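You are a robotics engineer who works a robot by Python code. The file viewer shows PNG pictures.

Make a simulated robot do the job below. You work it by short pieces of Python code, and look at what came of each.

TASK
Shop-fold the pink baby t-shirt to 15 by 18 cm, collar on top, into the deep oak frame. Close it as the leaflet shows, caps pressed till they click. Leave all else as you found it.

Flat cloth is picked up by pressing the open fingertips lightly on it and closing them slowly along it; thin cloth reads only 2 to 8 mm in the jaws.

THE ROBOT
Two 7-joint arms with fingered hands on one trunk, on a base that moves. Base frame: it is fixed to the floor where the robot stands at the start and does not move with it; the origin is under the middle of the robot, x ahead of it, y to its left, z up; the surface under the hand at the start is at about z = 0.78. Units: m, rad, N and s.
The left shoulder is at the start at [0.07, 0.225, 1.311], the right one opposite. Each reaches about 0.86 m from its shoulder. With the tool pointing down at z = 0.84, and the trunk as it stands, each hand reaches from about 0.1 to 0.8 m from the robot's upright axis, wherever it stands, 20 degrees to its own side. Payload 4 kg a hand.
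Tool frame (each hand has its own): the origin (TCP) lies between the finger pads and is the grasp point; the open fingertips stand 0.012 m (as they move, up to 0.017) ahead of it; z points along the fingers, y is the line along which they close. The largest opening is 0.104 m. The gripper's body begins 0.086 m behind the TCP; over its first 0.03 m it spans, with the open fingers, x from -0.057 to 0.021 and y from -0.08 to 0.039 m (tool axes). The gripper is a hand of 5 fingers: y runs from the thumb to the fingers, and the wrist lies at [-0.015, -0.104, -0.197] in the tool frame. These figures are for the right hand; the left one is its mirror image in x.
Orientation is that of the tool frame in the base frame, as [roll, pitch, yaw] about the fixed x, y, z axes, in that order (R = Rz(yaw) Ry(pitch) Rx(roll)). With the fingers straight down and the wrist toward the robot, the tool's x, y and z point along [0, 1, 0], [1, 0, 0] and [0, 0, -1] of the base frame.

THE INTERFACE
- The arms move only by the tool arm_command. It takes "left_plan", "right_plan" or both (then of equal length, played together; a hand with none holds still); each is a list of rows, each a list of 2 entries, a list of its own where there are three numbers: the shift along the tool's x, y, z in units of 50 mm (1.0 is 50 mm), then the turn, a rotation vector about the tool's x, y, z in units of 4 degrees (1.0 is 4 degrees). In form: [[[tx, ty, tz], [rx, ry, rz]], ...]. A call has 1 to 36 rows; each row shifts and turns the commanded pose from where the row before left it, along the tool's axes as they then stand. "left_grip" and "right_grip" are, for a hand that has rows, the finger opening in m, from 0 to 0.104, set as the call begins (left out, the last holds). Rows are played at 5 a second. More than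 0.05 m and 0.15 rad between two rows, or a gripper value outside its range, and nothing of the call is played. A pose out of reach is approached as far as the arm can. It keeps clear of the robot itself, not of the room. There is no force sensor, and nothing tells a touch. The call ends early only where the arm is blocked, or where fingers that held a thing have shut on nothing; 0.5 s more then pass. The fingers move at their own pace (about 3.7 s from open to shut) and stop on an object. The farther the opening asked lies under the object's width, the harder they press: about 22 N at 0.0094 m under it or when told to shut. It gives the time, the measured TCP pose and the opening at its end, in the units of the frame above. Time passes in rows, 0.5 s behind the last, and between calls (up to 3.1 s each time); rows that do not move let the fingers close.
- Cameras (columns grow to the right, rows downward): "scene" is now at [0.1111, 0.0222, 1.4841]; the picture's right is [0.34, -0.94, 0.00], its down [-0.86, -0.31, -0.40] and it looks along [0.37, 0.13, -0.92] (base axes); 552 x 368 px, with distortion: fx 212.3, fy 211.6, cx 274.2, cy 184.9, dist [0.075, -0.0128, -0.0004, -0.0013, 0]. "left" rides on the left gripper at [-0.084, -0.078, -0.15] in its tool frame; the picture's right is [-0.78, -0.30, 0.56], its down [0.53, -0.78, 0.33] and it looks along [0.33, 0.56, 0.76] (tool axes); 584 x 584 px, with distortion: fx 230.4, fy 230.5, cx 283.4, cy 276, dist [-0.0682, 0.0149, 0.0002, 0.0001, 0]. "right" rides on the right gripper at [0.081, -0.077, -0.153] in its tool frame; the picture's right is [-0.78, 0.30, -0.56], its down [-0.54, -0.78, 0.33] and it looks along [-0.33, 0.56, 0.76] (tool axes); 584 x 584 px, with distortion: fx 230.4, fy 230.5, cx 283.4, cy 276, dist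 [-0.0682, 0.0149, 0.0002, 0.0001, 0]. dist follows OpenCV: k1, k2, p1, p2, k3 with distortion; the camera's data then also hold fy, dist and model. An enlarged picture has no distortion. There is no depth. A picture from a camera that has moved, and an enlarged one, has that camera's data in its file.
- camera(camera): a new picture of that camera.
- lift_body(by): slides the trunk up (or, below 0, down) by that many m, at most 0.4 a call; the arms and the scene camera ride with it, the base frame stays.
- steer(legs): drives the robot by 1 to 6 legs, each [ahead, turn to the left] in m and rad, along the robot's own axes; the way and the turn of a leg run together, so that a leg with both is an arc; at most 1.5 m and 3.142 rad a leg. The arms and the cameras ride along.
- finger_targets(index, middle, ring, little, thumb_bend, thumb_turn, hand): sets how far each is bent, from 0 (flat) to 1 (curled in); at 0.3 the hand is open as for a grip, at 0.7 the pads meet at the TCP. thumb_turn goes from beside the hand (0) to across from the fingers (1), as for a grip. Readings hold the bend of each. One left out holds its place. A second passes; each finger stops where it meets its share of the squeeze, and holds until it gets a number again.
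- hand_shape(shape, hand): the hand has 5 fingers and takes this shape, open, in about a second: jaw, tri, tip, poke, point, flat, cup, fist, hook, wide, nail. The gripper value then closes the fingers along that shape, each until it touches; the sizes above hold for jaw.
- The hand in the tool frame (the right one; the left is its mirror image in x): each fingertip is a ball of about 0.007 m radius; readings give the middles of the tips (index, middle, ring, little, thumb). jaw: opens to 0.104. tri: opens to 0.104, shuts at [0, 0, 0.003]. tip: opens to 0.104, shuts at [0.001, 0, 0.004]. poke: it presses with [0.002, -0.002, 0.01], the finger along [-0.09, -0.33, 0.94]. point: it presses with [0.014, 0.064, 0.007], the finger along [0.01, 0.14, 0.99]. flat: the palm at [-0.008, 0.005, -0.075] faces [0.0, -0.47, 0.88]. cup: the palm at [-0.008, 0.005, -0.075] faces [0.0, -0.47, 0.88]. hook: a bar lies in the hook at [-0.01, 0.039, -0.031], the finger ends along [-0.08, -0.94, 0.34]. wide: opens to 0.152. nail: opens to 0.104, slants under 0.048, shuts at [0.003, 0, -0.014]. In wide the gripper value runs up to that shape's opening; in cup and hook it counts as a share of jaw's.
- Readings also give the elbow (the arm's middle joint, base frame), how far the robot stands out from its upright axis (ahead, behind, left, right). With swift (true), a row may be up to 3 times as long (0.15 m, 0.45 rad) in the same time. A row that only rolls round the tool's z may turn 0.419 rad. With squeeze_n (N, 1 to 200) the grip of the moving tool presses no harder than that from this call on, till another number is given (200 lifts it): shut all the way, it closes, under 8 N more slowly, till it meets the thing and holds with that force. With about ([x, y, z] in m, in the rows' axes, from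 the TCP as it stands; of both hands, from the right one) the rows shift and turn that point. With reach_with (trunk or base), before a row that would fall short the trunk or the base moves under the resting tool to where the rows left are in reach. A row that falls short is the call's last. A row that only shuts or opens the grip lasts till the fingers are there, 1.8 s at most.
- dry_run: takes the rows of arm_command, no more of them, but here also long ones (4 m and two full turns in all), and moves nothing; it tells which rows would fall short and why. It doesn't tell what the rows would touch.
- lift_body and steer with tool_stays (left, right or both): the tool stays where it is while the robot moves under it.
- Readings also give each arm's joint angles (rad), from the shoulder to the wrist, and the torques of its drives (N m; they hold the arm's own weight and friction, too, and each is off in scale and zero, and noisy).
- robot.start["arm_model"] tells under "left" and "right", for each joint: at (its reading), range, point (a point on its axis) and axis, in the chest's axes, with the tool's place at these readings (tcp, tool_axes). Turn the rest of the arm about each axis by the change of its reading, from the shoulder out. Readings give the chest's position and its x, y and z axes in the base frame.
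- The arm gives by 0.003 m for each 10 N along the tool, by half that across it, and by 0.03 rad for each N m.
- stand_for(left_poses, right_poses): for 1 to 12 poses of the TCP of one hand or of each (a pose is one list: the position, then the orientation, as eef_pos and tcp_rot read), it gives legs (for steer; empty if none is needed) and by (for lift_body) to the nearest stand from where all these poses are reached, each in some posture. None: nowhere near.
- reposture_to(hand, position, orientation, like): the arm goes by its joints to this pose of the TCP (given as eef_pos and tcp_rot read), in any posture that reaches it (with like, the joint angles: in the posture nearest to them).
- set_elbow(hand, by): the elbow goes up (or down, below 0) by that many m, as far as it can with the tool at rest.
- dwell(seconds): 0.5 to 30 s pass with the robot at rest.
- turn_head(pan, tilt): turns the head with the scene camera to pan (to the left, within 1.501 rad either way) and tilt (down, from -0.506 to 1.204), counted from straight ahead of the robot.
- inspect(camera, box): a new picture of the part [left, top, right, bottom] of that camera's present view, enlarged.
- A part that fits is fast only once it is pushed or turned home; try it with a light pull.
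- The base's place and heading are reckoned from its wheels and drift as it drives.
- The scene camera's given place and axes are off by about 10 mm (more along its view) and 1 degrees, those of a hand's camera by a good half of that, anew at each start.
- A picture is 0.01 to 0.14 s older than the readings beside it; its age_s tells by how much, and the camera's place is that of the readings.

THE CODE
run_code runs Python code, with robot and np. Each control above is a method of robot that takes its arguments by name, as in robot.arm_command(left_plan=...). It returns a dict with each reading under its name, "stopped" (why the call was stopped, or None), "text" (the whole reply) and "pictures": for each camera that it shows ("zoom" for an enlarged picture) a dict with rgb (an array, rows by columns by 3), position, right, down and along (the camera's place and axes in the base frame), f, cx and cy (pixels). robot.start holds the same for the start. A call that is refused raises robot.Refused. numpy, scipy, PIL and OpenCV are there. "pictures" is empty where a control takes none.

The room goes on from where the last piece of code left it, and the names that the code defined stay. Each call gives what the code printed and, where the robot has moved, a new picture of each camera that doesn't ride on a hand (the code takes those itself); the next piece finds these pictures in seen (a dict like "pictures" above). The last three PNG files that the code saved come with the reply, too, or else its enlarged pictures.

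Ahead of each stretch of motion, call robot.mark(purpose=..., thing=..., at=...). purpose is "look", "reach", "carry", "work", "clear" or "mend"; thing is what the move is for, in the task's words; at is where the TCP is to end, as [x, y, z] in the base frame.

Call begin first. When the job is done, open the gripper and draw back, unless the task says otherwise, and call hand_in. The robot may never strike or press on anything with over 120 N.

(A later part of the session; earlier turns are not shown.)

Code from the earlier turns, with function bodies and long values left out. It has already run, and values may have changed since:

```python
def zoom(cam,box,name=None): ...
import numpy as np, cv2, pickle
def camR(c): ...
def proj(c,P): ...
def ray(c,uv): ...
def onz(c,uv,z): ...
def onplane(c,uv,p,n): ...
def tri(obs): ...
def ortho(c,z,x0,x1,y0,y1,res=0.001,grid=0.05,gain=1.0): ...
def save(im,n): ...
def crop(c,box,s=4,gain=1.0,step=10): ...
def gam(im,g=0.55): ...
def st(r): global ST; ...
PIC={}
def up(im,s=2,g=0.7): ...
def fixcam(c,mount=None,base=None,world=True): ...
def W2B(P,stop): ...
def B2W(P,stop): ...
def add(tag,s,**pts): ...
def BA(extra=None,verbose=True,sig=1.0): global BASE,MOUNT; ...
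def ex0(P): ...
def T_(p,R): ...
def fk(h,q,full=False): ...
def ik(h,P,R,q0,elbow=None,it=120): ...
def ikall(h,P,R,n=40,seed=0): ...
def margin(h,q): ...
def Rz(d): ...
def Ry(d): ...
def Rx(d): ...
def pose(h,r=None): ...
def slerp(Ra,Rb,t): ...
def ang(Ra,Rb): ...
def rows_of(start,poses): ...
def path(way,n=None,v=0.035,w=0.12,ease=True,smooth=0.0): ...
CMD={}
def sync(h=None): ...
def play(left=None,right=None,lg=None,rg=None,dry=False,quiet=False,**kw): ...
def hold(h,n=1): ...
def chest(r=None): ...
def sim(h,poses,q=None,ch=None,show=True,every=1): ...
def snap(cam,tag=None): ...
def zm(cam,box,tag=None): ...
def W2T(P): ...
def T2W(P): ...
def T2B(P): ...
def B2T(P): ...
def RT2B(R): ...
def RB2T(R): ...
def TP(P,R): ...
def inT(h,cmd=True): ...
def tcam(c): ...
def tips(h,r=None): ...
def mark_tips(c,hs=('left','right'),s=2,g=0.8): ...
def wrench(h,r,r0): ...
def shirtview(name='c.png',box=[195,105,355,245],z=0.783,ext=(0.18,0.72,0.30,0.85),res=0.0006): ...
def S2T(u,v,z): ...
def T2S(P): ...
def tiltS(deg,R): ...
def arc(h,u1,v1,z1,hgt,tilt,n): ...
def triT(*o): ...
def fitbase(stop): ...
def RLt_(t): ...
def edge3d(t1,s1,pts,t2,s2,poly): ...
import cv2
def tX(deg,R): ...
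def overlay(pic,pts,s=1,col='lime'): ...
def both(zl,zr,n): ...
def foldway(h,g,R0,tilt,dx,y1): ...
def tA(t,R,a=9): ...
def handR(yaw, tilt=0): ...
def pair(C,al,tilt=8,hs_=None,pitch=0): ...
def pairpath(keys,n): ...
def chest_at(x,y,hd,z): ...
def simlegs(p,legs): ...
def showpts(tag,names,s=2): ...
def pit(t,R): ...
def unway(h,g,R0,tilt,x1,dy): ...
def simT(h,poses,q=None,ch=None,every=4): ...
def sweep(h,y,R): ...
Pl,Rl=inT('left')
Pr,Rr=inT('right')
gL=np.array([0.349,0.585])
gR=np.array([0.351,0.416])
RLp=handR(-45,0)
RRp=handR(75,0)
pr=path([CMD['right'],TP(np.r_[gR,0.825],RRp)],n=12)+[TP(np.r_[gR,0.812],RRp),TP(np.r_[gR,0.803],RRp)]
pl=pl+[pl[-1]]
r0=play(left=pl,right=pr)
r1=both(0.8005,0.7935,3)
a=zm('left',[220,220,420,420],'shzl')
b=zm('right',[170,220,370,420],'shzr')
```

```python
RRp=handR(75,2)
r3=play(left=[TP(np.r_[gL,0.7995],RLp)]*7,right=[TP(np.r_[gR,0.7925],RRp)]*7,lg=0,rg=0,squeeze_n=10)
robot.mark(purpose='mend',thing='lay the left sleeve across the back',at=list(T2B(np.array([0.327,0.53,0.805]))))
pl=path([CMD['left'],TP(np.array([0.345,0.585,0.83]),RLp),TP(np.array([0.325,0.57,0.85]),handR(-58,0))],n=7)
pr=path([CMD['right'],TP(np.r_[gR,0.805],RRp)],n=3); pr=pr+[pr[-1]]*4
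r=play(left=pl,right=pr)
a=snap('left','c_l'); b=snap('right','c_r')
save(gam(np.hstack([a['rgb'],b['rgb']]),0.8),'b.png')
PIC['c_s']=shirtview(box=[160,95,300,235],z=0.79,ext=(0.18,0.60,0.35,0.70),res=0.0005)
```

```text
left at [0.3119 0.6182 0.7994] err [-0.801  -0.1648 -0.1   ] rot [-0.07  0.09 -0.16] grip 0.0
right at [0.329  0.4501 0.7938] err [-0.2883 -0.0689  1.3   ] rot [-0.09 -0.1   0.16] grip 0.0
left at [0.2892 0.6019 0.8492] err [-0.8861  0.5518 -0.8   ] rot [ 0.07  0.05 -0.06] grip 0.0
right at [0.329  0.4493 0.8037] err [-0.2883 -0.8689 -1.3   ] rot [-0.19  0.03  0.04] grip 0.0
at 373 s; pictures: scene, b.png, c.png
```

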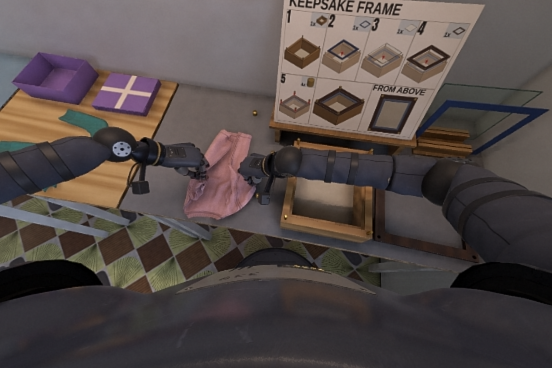

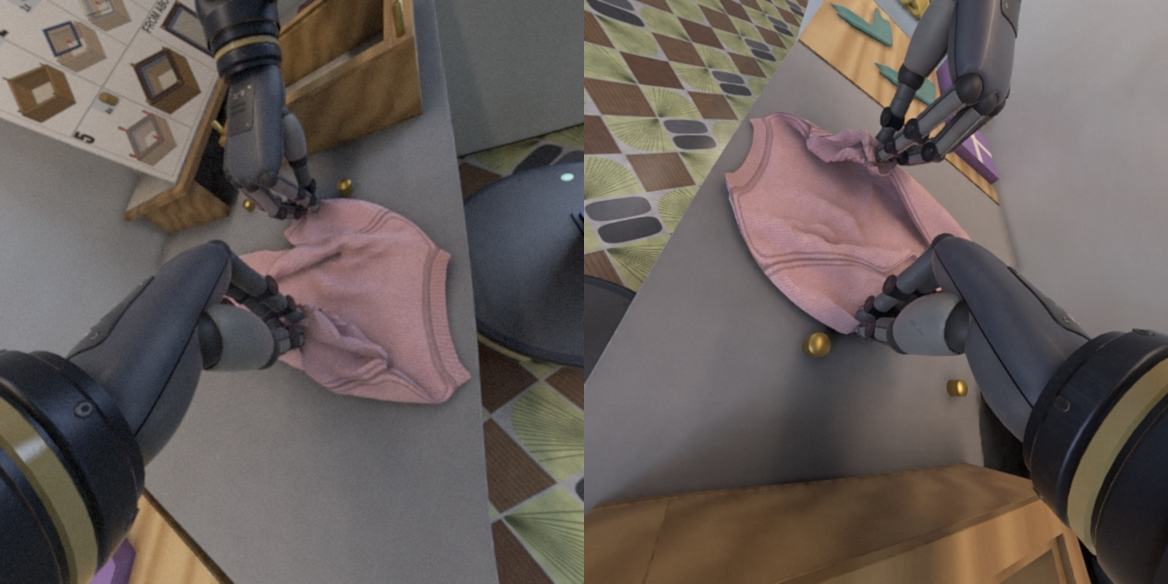

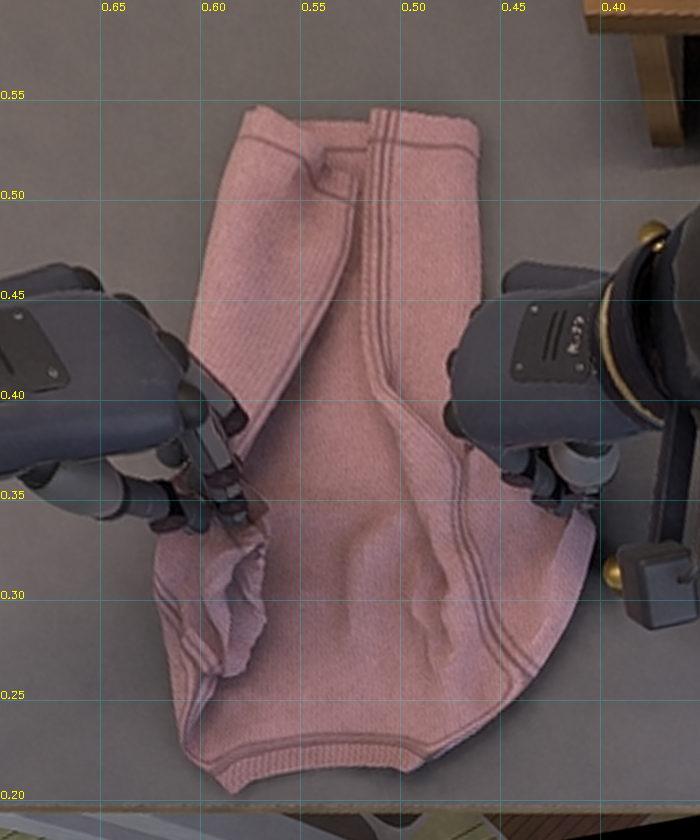

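```python
a=zm('left',[270,280,450,420],'c_lz'); b=zm('right',[180,90,350,230],'c_rz'); c=zm('scene',[180,160,230,225],'c_sz')
save(gam(np.hstack([cv2.resize(a['rgb'],(800,800)),cv2.resize(b['rgb'],(800,800))]),0.8),'b.png'); save(gam(cv2.resize(c['rgb'],None,fx=2,fy=2),0.8),'a.png')
```

```text
at 373 s; pictures: b.png, a.png
```

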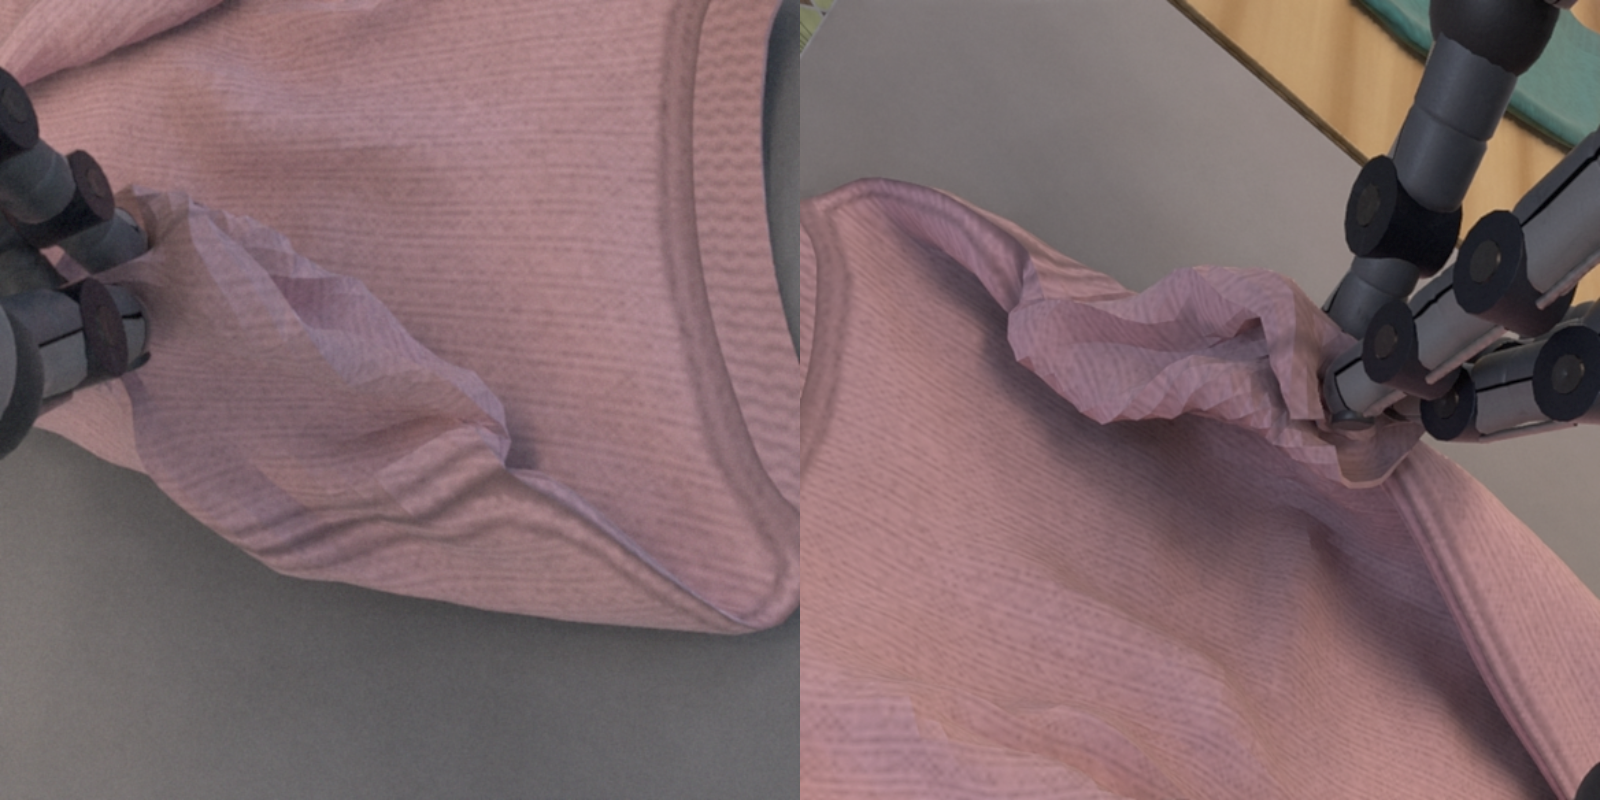

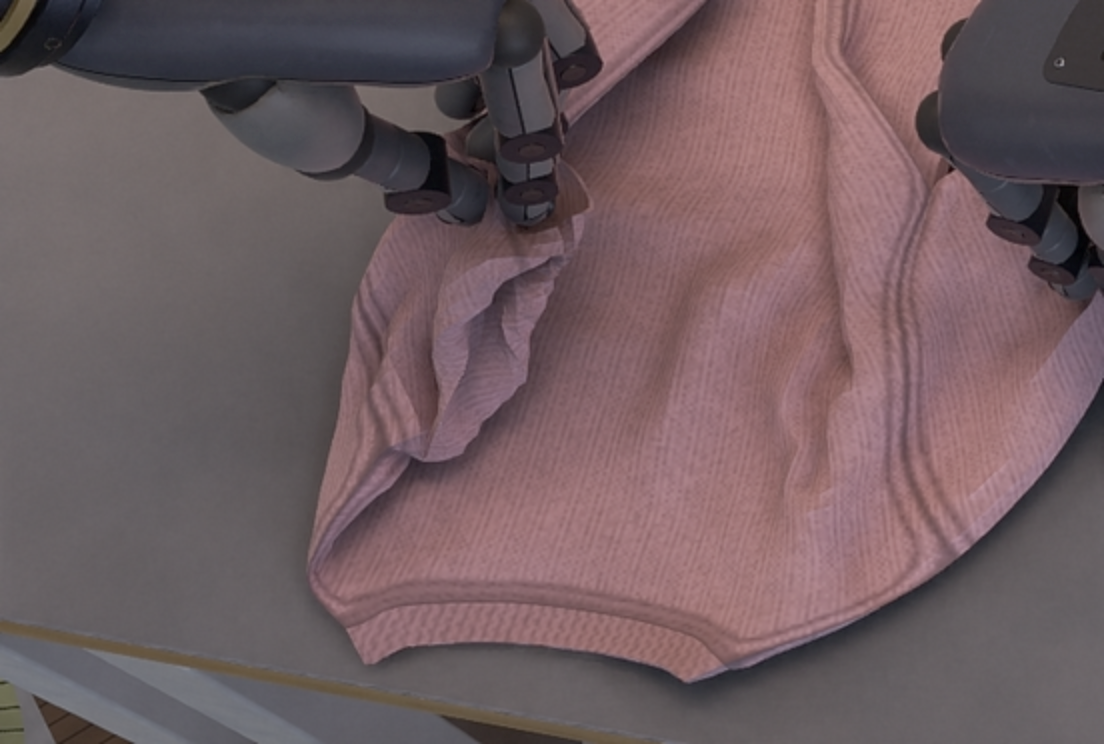

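```python
pl=path([CMD['left'],TP(np.array([0.352,0.562,0.832]),handR(-56,0)),TP(np.array([0.368,0.553,0.806]),handR(-54,0))],n=7)
r=play(left=pl)
a=snap('left','c_l'); b=snap('right','c_r')
save(gam(np.hstack([a['rgb'],b['rgb']]),0.8),'b.png')
PIC['c_s']=shirtview(box=[160,95,300,235],z=0.79,ext=(0.18,0.60,0.35,0.70),res=0.0005)
```

```text
left at [0.3343 0.5878 0.8051] err [-0.0935 -0.3251 -0.9   ] rot [-0.09  0.15 -0.33] grip 0.0
at 375 s; pictures: scene, b.png, c.png
```

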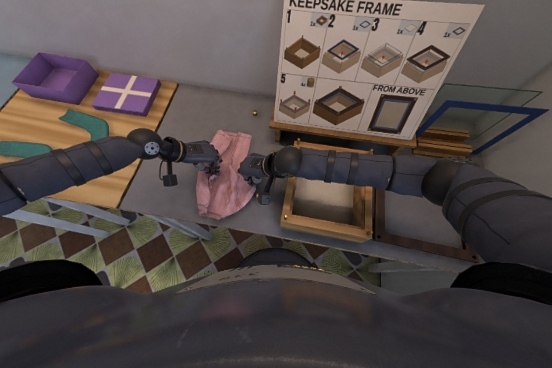

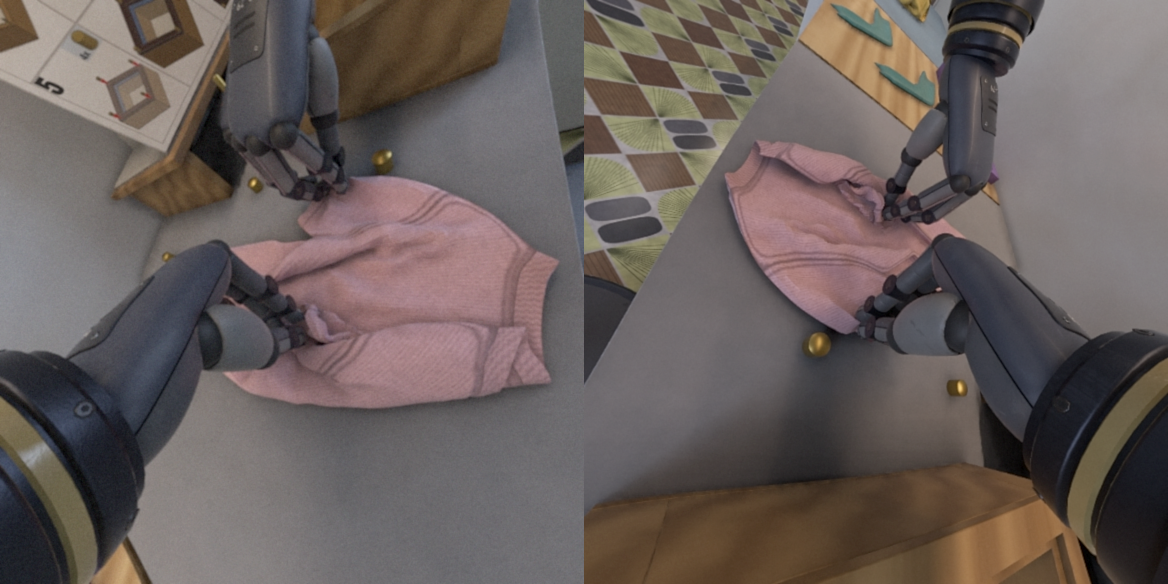

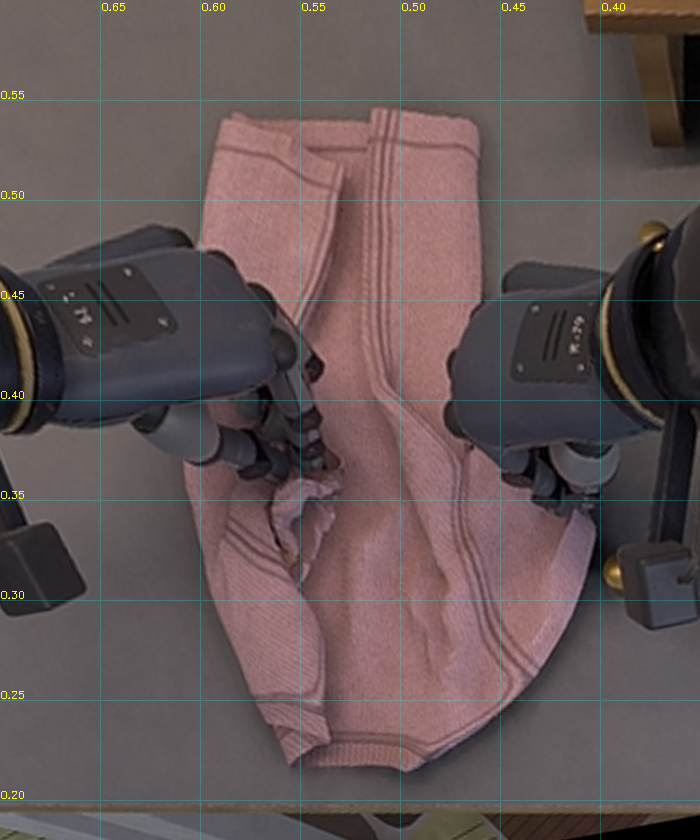

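```python
pl=path([CMD['left'],TP(np.array([0.352,0.572,0.818]),handR(-52,0)),TP(np.array([0.332,0.584,0.812]),handR(-50,0))],n=6)
r=play(left=pl)
a=snap('left','c_l'); b=snap('right','c_r')
save(gam(np.hstack([a['rgb'],b['rgb']]),0.8),'b.png')
PIC['c_s']=shirtview(box=[160,95,300,235],z=0.79,ext=(0.18,0.60,0.35,0.70),res=0.0005)
```

```text
left at [0.2959 0.6163 0.8113] err [ 0.0491  0.3996 -0.7   ] rot [-0.02 -0.02 -0.26] grip 0.0
at 377 s; pictures: scene, b.png, c.png
```

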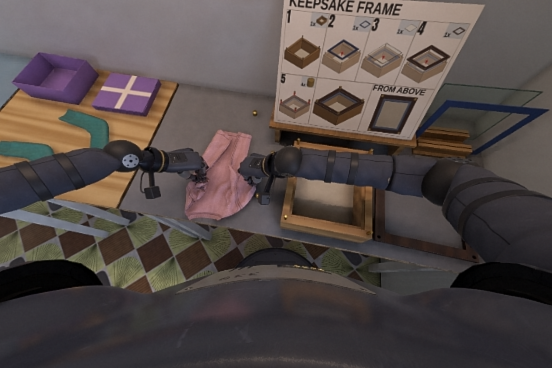

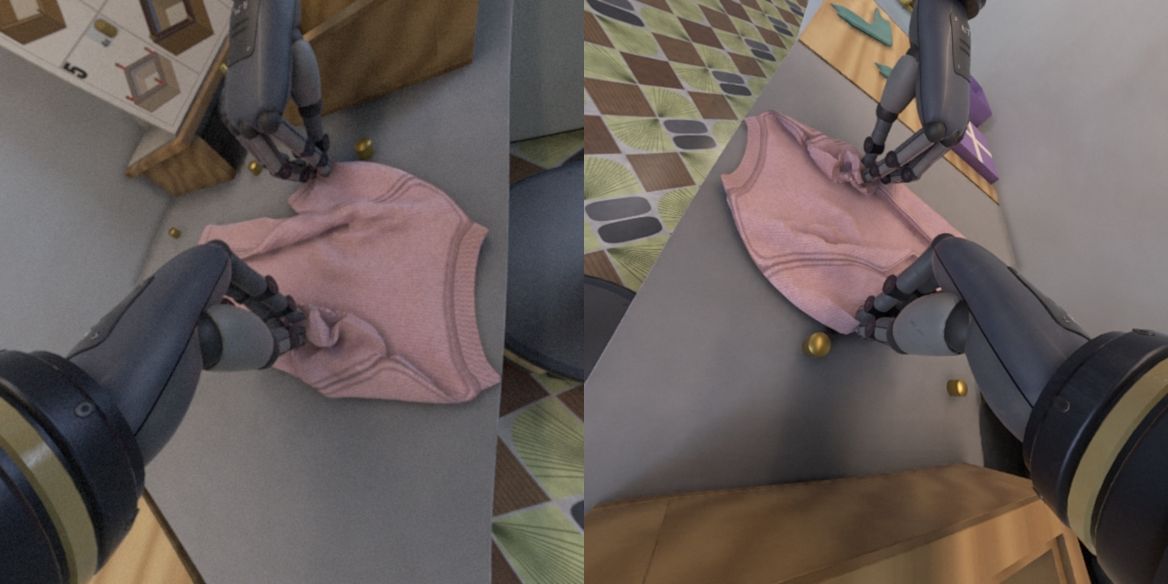

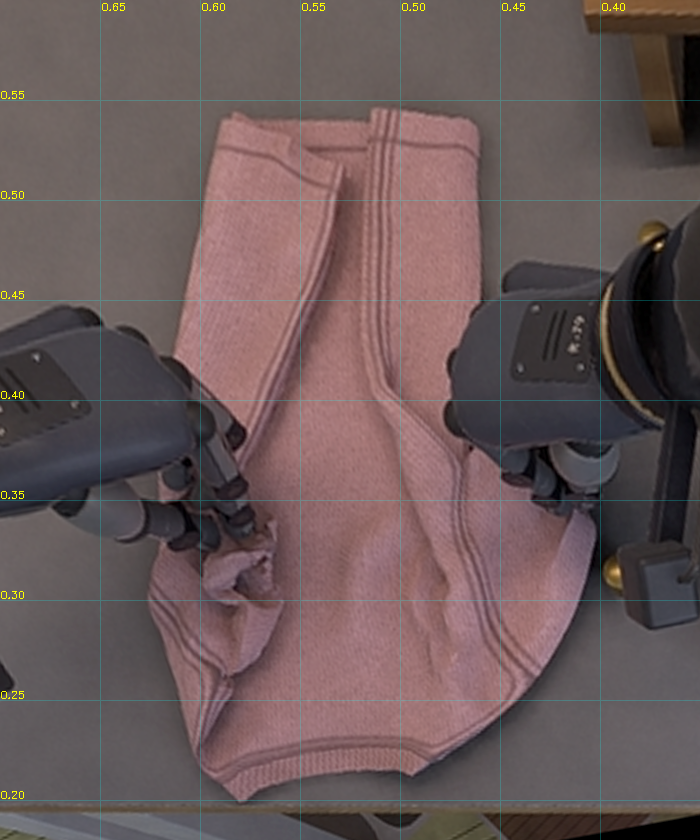

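```python
Rq=handR(-50,0)
r=play(left=path([CMD['left'],TP(np.array([0.335,0.569,0.808]),Rq)],n=3))
r=play(left=hold('left',5)+path([CMD['left'],TP(np.array([0.337,0.572,0.835]),Rq),TP(np.array([0.35,0.63,0.86]),handR(-60,0))],n=7),lg=0.034)
a=snap('left','c_l'); b=snap('right','c_r')
save(gam(np.hstack([a['rgb'],b['rgb']]),0.8),'b.png')
PIC['c_s']=shirtview(box=[160,95,300,235],z=0.79,ext=(0.18,0.60,0.35,0.70),res=0.0005)
c=zm('scene',[180,160,230,225],'c_sz'); save(gam(cv2.resize(c['rgb'],None,fx=2,fy=2),0.8),'a.png')
```

```text
left at [0.2999 0.6022 0.8068] err [-0.2351  0.9845 -1.2   ] rot [-0.02 -0.02 -0.26] grip 0.0
left at [0.3101 0.6643 0.8594] err [ 0.2889  1.017  -0.6   ] rot [-0.07 -0.05 -0.06] grip 0.0348
at 381 s; pictures: scene, b.png, c.png, a.png
```

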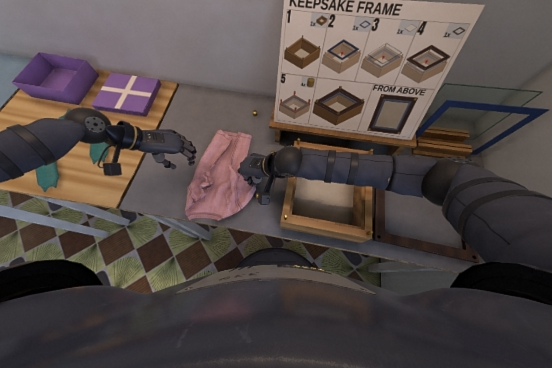

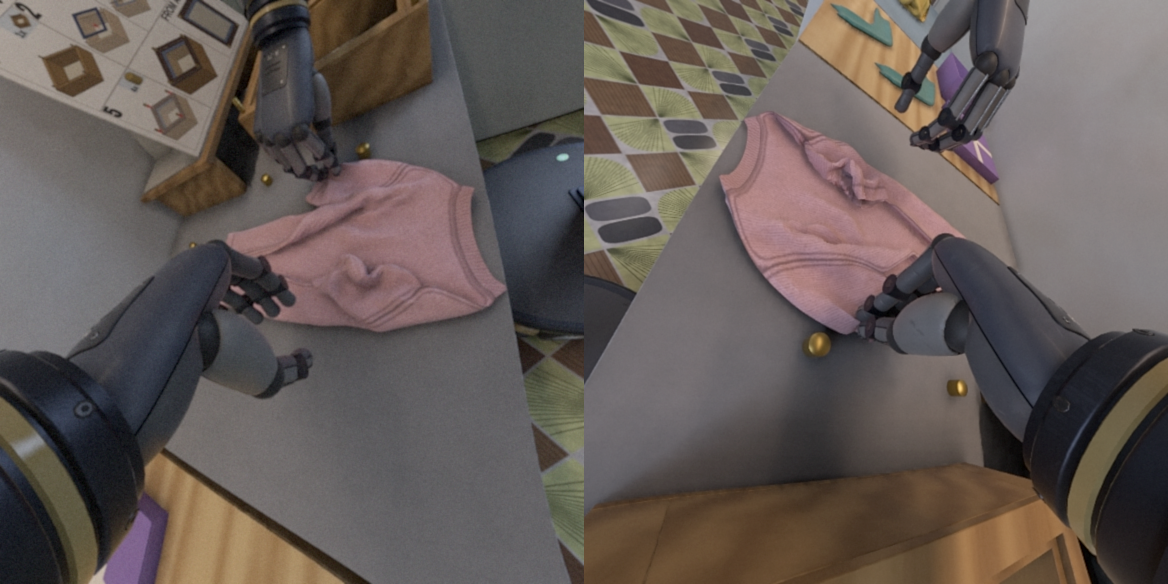

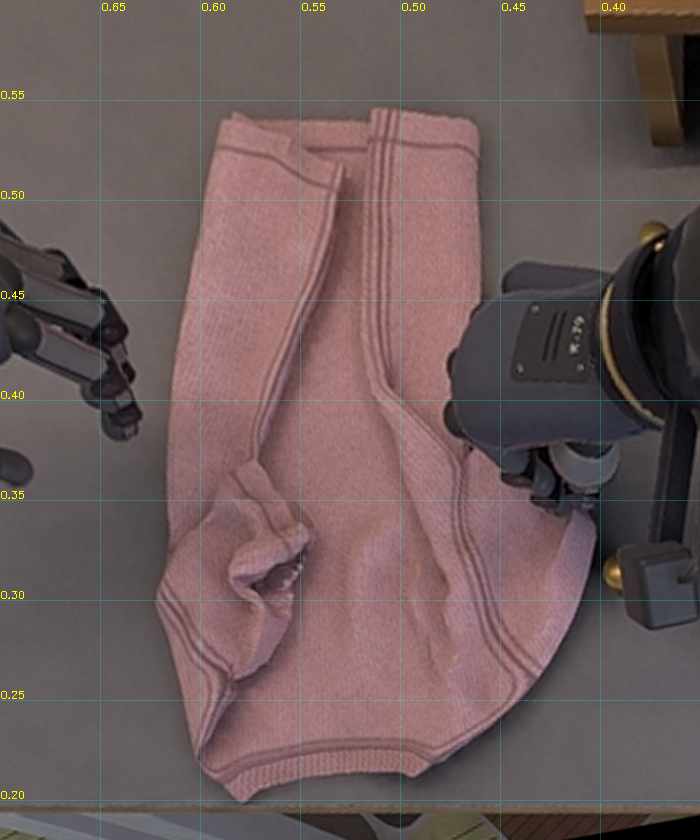

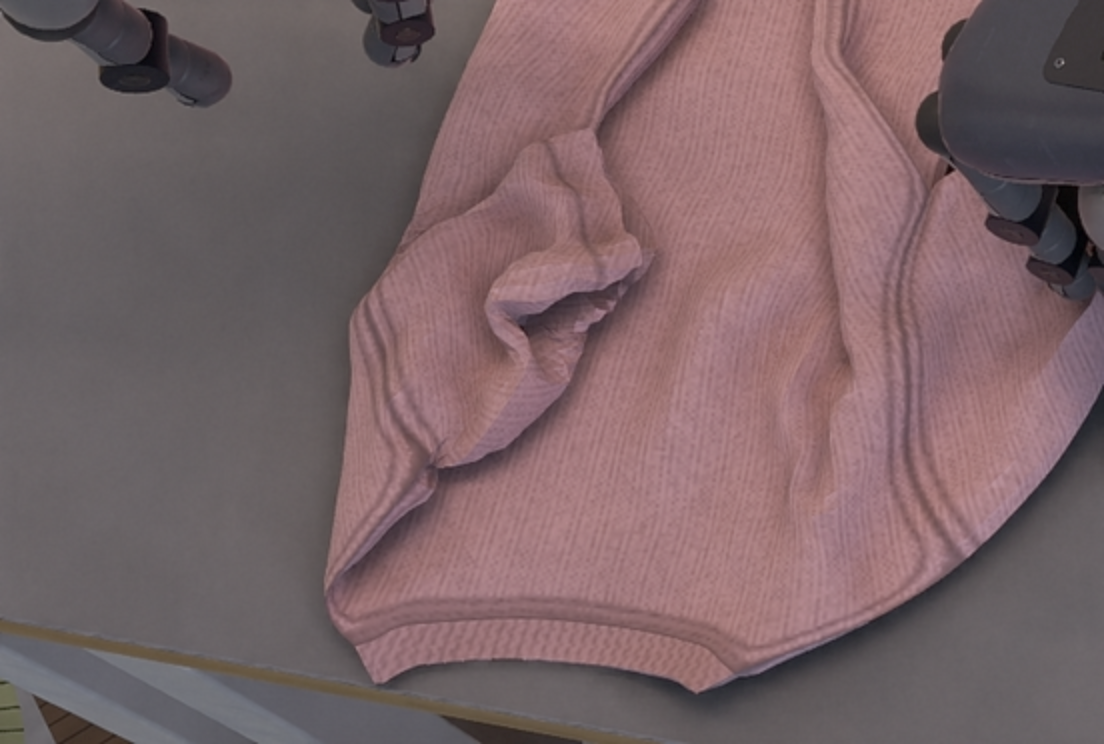

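```python
robot.mark(purpose='mend',thing='fold the right sleeve in',at=list(T2B(np.array([0.322,0.545,0.815]))))
P0,R0=inT('right'); P1=np.array([0.322,0.543,0.816]); pr=[]
for i in range(1,13):
    t=i/12; t=0.5*t+0.5*(3*t*t-2*t**3); a_=np.pi*t; s=0.75*(1-np.cos(a_))/2+0.25*t
    pr.append(TP(P0+(P1-P0)*s+[0,0,0.045*np.sin(a_)],Rx(-18*t)@R0))
pl=path([CMD['left'],TP(np.array([0.27,0.70,0.86]),handR(-50,0))],n=7); pl=pl+[pl[-1]]*5
_=simT('right',pr,every=6)
r=play(left=pl,right=pr)
a=snap('left','c_l'); b=snap('right','c_r')
save(gam(np.hstack([a['rgb'],b['rgb']]),0.8),'b.png')
PIC['c_s']=shirtview(box=[160,95,300,235],z=0.79,ext=(0.18,0.60,0.35,0.70),res=0.0005)
```

```text
r 0 e0.000 [ 0.79  0.37 -1.52  1.71  0.61 -0.81  0.33] elb [0.315 0.004 1.059] wr [0.336 0.31  1.008]
r 6 e0.000 [ 0.91  0.04 -1.52  1.55  0.68 -1.12  0.39] elb [0.332 0.115 1.078] wr [0.318 0.425 1.066]
r 11 e0.000 [ 0.9  -0.2  -1.58  1.21  0.7  -1.13  0.34] elb [0.307 0.189 1.079] wr [0.308 0.497 1.034]
left at [0.2238 0.7271 0.859 ] err [-0.2648  0.9873 -1.    ] rot [-0.1   0.23 -0.26] grip 0.0348
right at [0.2895 0.5732 0.8154] err [ 0.071 -0.99  -0.6  ] rot [-0.27 -0.07  0.06] grip 0.0
at 384 s; pictures: scene, b.png, c.png
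```

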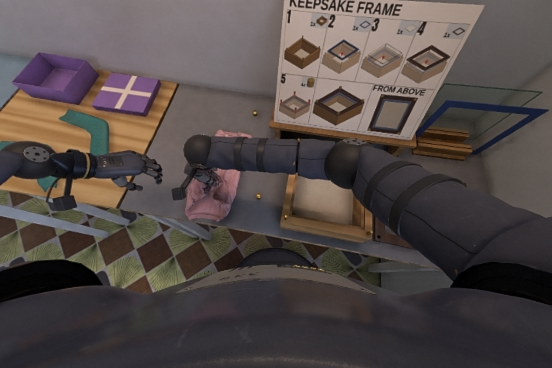

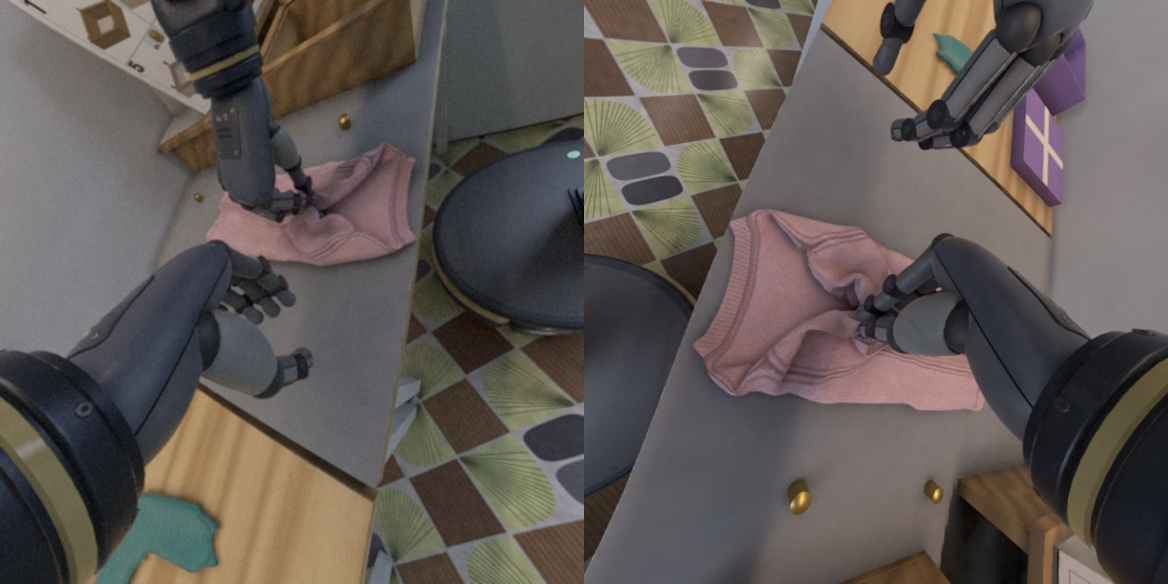

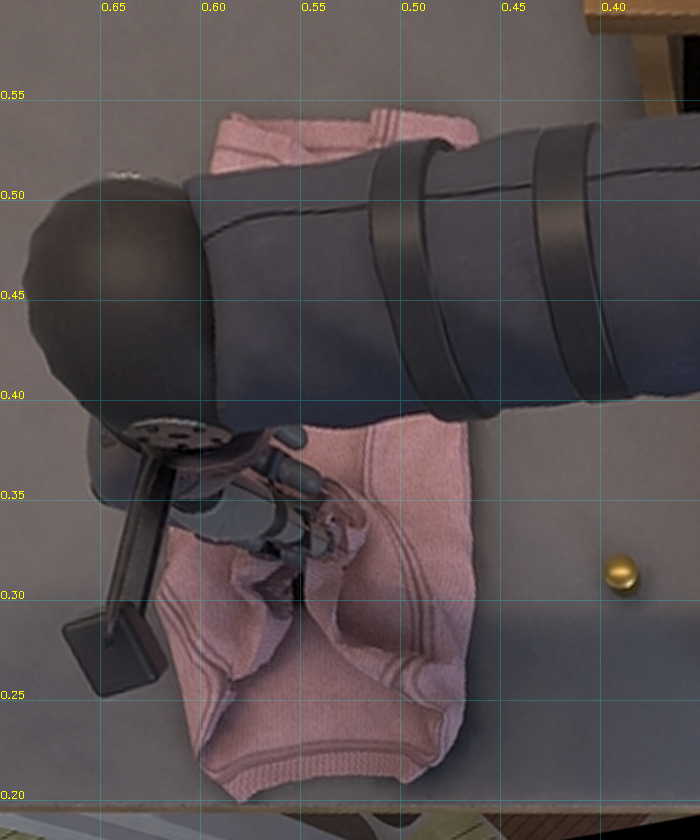

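```python
R1=inT('right')[1]; R2=handR(75,0)
r=play(right=path([CMD['right'],TP(np.array([0.312,0.552,0.813]),R1)],n=3))
r=play(right=path([CMD['right'],TP(np.array([0.312,0.552,0.816]),R2)],n=5)+path([TP(np.array([0.312,0.552,0.816]),R2),TP(np.array([0.317,0.572,0.819]),R2),TP(np.array([0.317,0.575,0.85]),R2),TP(np.array([0.245,0.47,0.86]),handR(50,0))],n=12),rg=0.032)
a=snap('left','c_l'); b=snap('right','c_r')
save(gam(np.hstack([a['rgb'],b['rgb']]),0.8),'b.png')
PIC['c_s']=shirtview(box=[160,95,300,235],z=0.79,ext=(0.18,0.60,0.35,0.70),res=0.0005)
```

```text
right at [0.2788 0.5817 0.8124] err [ 0.1109 -0.5928 -0.6   ] rot [-0.15 -0.09  0.02] grip 0.0
right at [0.219  0.4945 0.8592] err [-0.0209 -0.313  -0.8   ] rot [ 0.07 -0.05  0.12] grip 0.0334
at 389 s; pictures: scene, b.png, c.png
```

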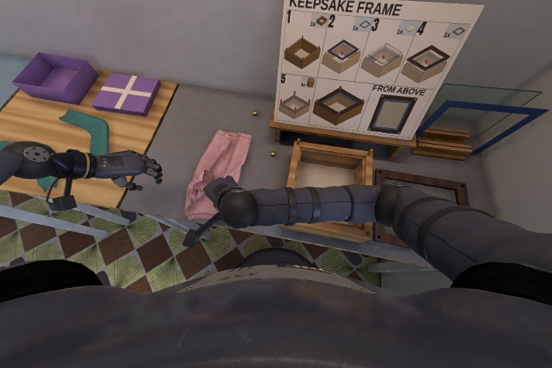

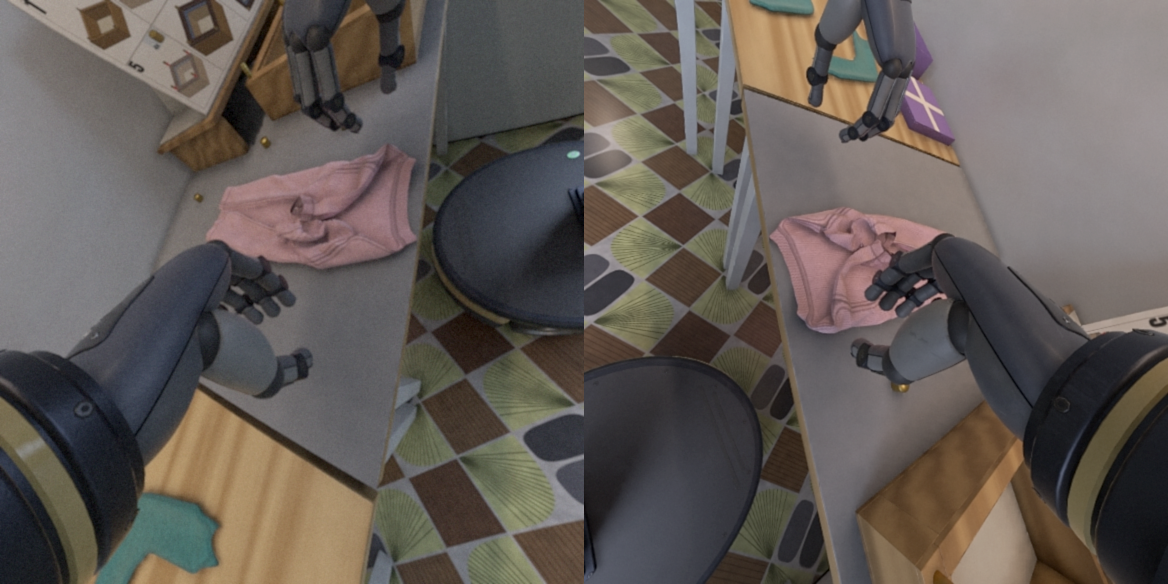

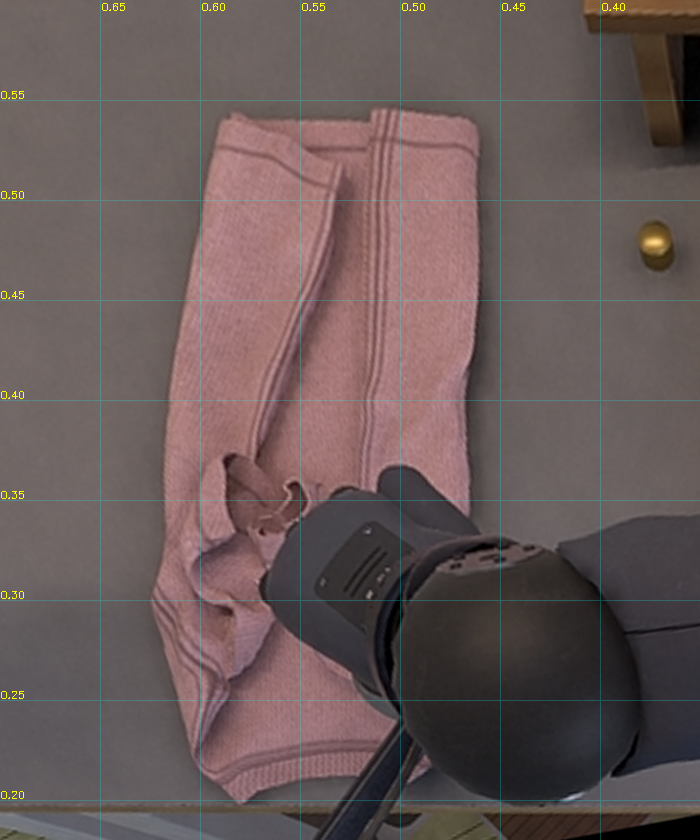

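```python
a=zm('left',[260,120,430,290],'c_lz'); b=zm('right',[170,180,340,350],'c_rz')
save(gam(np.hstack([cv2.resize(a['rgb'],(800,800)),cv2.resize(b['rgb'],(800,800))]),0.8),'b.png')
save(gam(np.hstack([ortho(tcam(a),0.786,0.18,0.40,0.44,0.64,res=0.0003),ortho(tcam(b),0.786,0.18,0.40,0.44,0.64,res=0.0003)]),0.8),'a.png')
```

```text
at 389 s; pictures: b.png, a.png
```

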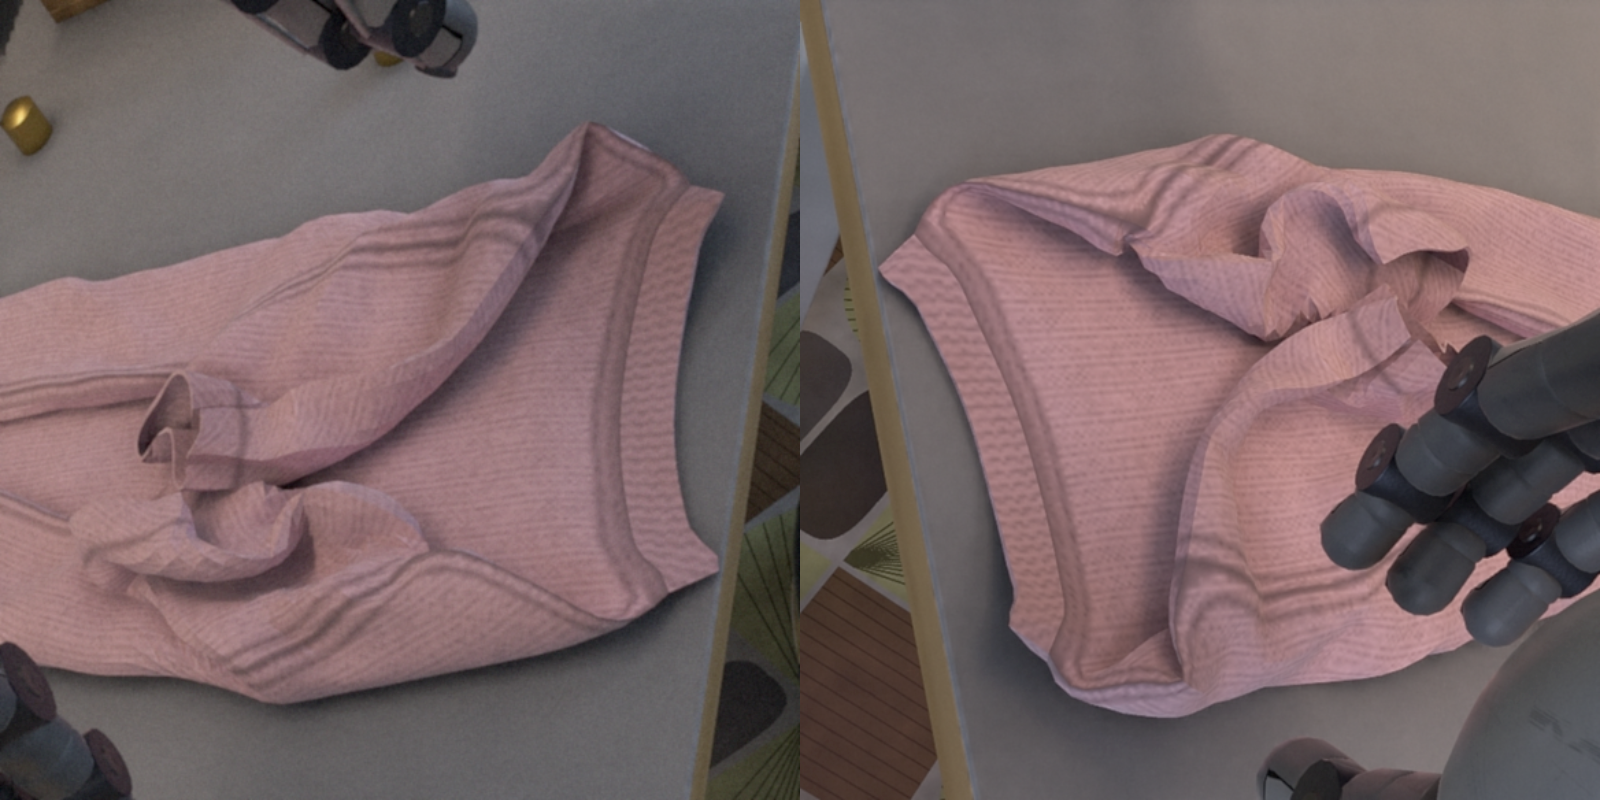

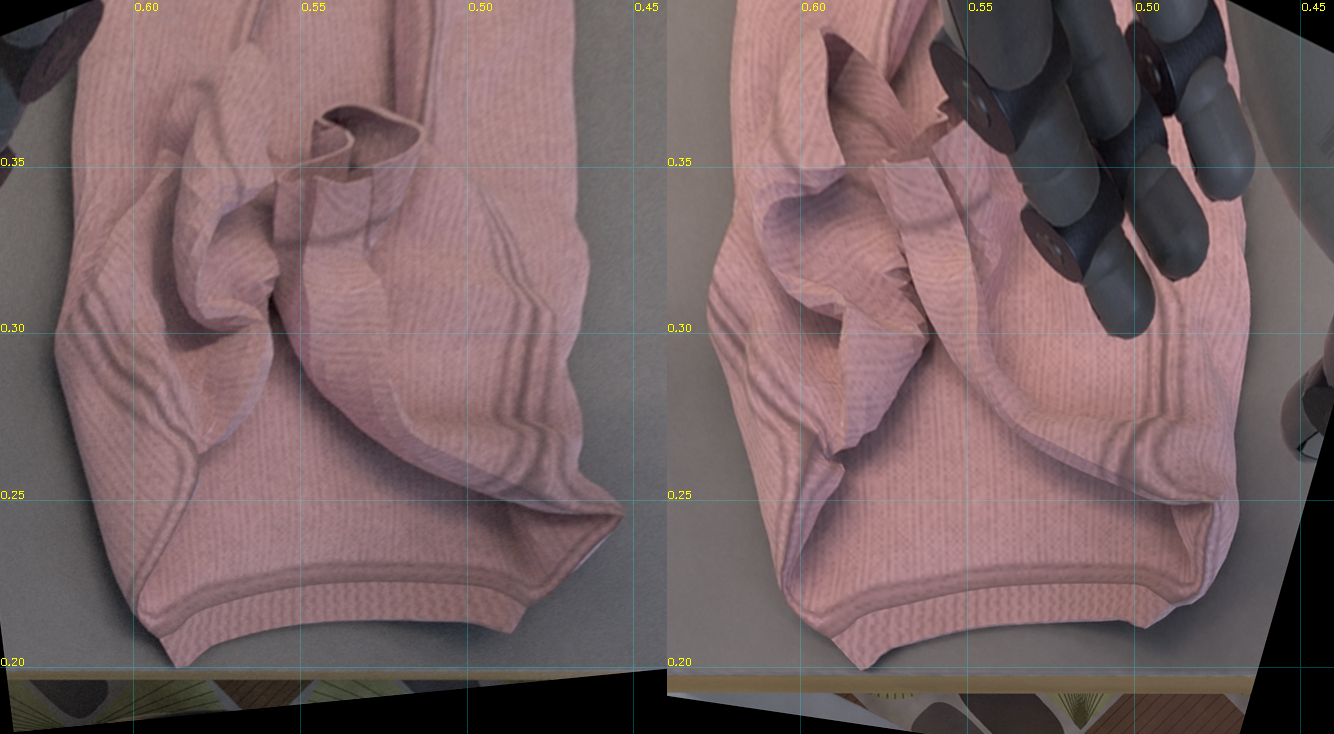

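```python
RLp=handR(-38,3); RRp=handR(43,3)
gL=np.array([0.237,0.595]); gR=np.array([0.241,0.481])
robot.mark(purpose='reach',thing='shoulders of the t-shirt',at=list(T2B(np.r_[gR,0.794])))
pl=path([CMD['left'],TP(np.r_[gL+[0,0.01],0.84],RLp),TP(np.r_[gL,0.81],RLp)],n=8); pr=path([CMD['right'],TP(np.r_[gR,0.81],RRp)],n=8)
play(left=pl,right=pr,dry=True)
r0=play(left=pl,right=pr,lg=0.027,rg=0.027)
r1=both(0.7945,0.7945,3)
for h in ['left','right']: print(h,wrench(h,r1,r0).round(1),inT(h,False)[0].round(4),np.round([B2T(t)[2] for t in tips(h)],4))
a=zm('left',[220,220,420,420],'shzl'); b=zm('right',[170,220,370,420],'shzr')
save(gam(np.hstack([a['rgb'],b['rgb']]),0.8),'a.png')
```

```text
every row is in reach
left fingertips at the last pose, as now bent (base frame): [[0.218, 0.6, 0.807], [0.226, 0.615, 0.807], [0.236, 0.629, 0.811], [0.245, 0.64, 0.823], [0.179, 0.632, 0.805]]
right fingertips at the last pose, as now bent (base frame): [[0.226, 0.526, 0.806], [0.238, 0.514, 0.806], [0.251, 0.504, 0.81], [0.262, 0.495, 0.823], [0.198, 0.486, 0.805]]
left at [0.2003 0.6184 0.8093] err [ 0.0441 -0.2551 -0.7   ] rot [-0.17 -0.04 -0.17] grip 0.0258
right at [0.2137 0.5044 0.8096] err [-0.3859 -1.0265 -0.4   ] rot [-0.2   0.18 -0.04] grip 0.0278
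left at [0.1998 0.6191 0.7944] err [-0.4559  0.4449 -0.1   ] rot [-0.07 -0.11 -0.17] grip 0.0258
right at [0.2143 0.5052 0.7946] err [ 0.2141 -0.2265  0.1   ] rot [-0.16  0.14  0.07] grip 0.028
left [ 0.7 -0.2  0.3] [0.2366 0.5955 0.7944] [0.7905 0.7919 0.7947 0.8075 0.7903]
right [0.7 0.4 1.8] [0.2412 0.4808 0.7946] [0.7915 0.7914 0.7963 0.8083 0.79  ]
at 392 s; pictures: scene, a.png
```

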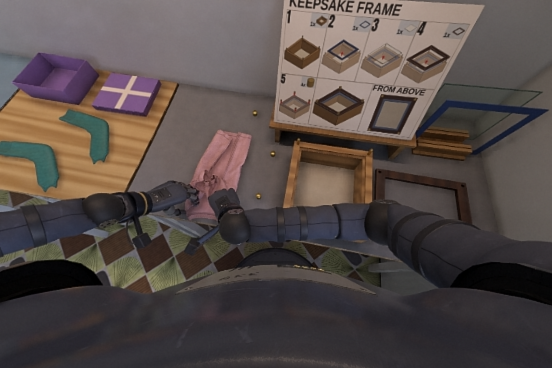

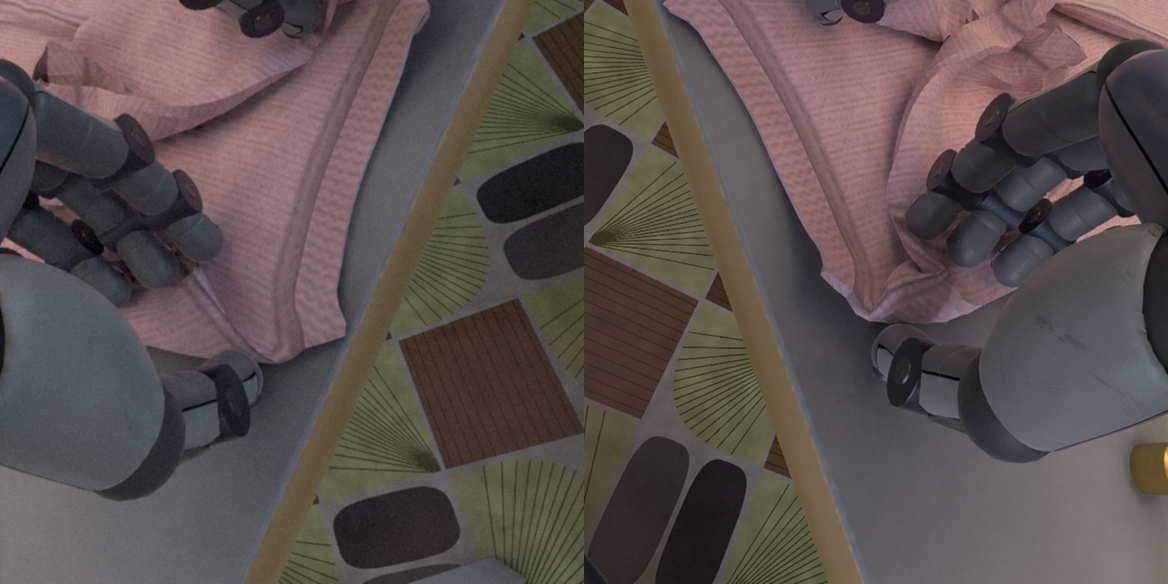

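```python
RLp=handR(-38,4); RRp=handR(43,4)
r2=both(0.7915,0.792,1)
for h in ['left','right']: print(h,wrench(h,r2,r0).round(1),inT(h,False)[0].round(4),np.round([B2T(t)[2] for t in tips(h)],4))
robot.mark(purpose='work',thing='fold the collar half over',at=list(T2B(np.array([0.48,0.48,0.82]))))
r3=play(left=hold('left',8),right=hold('right',8),lg=0,rg=0,squeeze_n=10)
gL=gL+[-0.006,0]; gR=gR+[-0.006,0]
r4=both(0.83,0.83,4)
a=zm('left',[200,160,440,400],'shzl'); b=zm('right',[150,160,390,400],'shzr')
save(gam(np.hstack([a['rgb'],b['rgb']]),0.8),'a.png')
```

```text
left at [0.1999 0.6187 0.7937] err [-0.3559  0.0449  2.2   ] rot [ 0.2   0.09 -0.17] grip 0.0264
right at [0.2136 0.5048 0.7935] err [-0.4859 -0.6265  1.5   ] rot [ 0.08 -0.23  0.13] grip 0.0282
left [-1.4  1.9  8.9] [0.2366 0.5951 0.7937] [0.79   0.7915 0.7943 0.8072 0.7893]
right [1.  0.2 5.5] [0.2405 0.4804 0.7935] [0.791  0.791  0.7958 0.8078 0.7883]
left at [0.201  0.6174 0.7939] err [ 0.7441 -1.2551  2.4   ] rot [ 0.04 -0.15 -0.23] grip 0.0
right at [0.2141 0.5056 0.7947] err [0.0141 0.1735 2.7   ] rot [ 0.21 -0.35  0.13] grip 0.0
left at [0.1937 0.6182 0.8299] err [-0.5783  0.063  -0.1   ] rot [ 0.1   0.15 -0.17] grip 0.0
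right at [0.2087 0.5039 0.8298] err [ 0.5917 -1.0083 -0.2   ] rot [-0.17  0.    0.07] grip 0.0
at 397 s; pictures: scene, a.png
```

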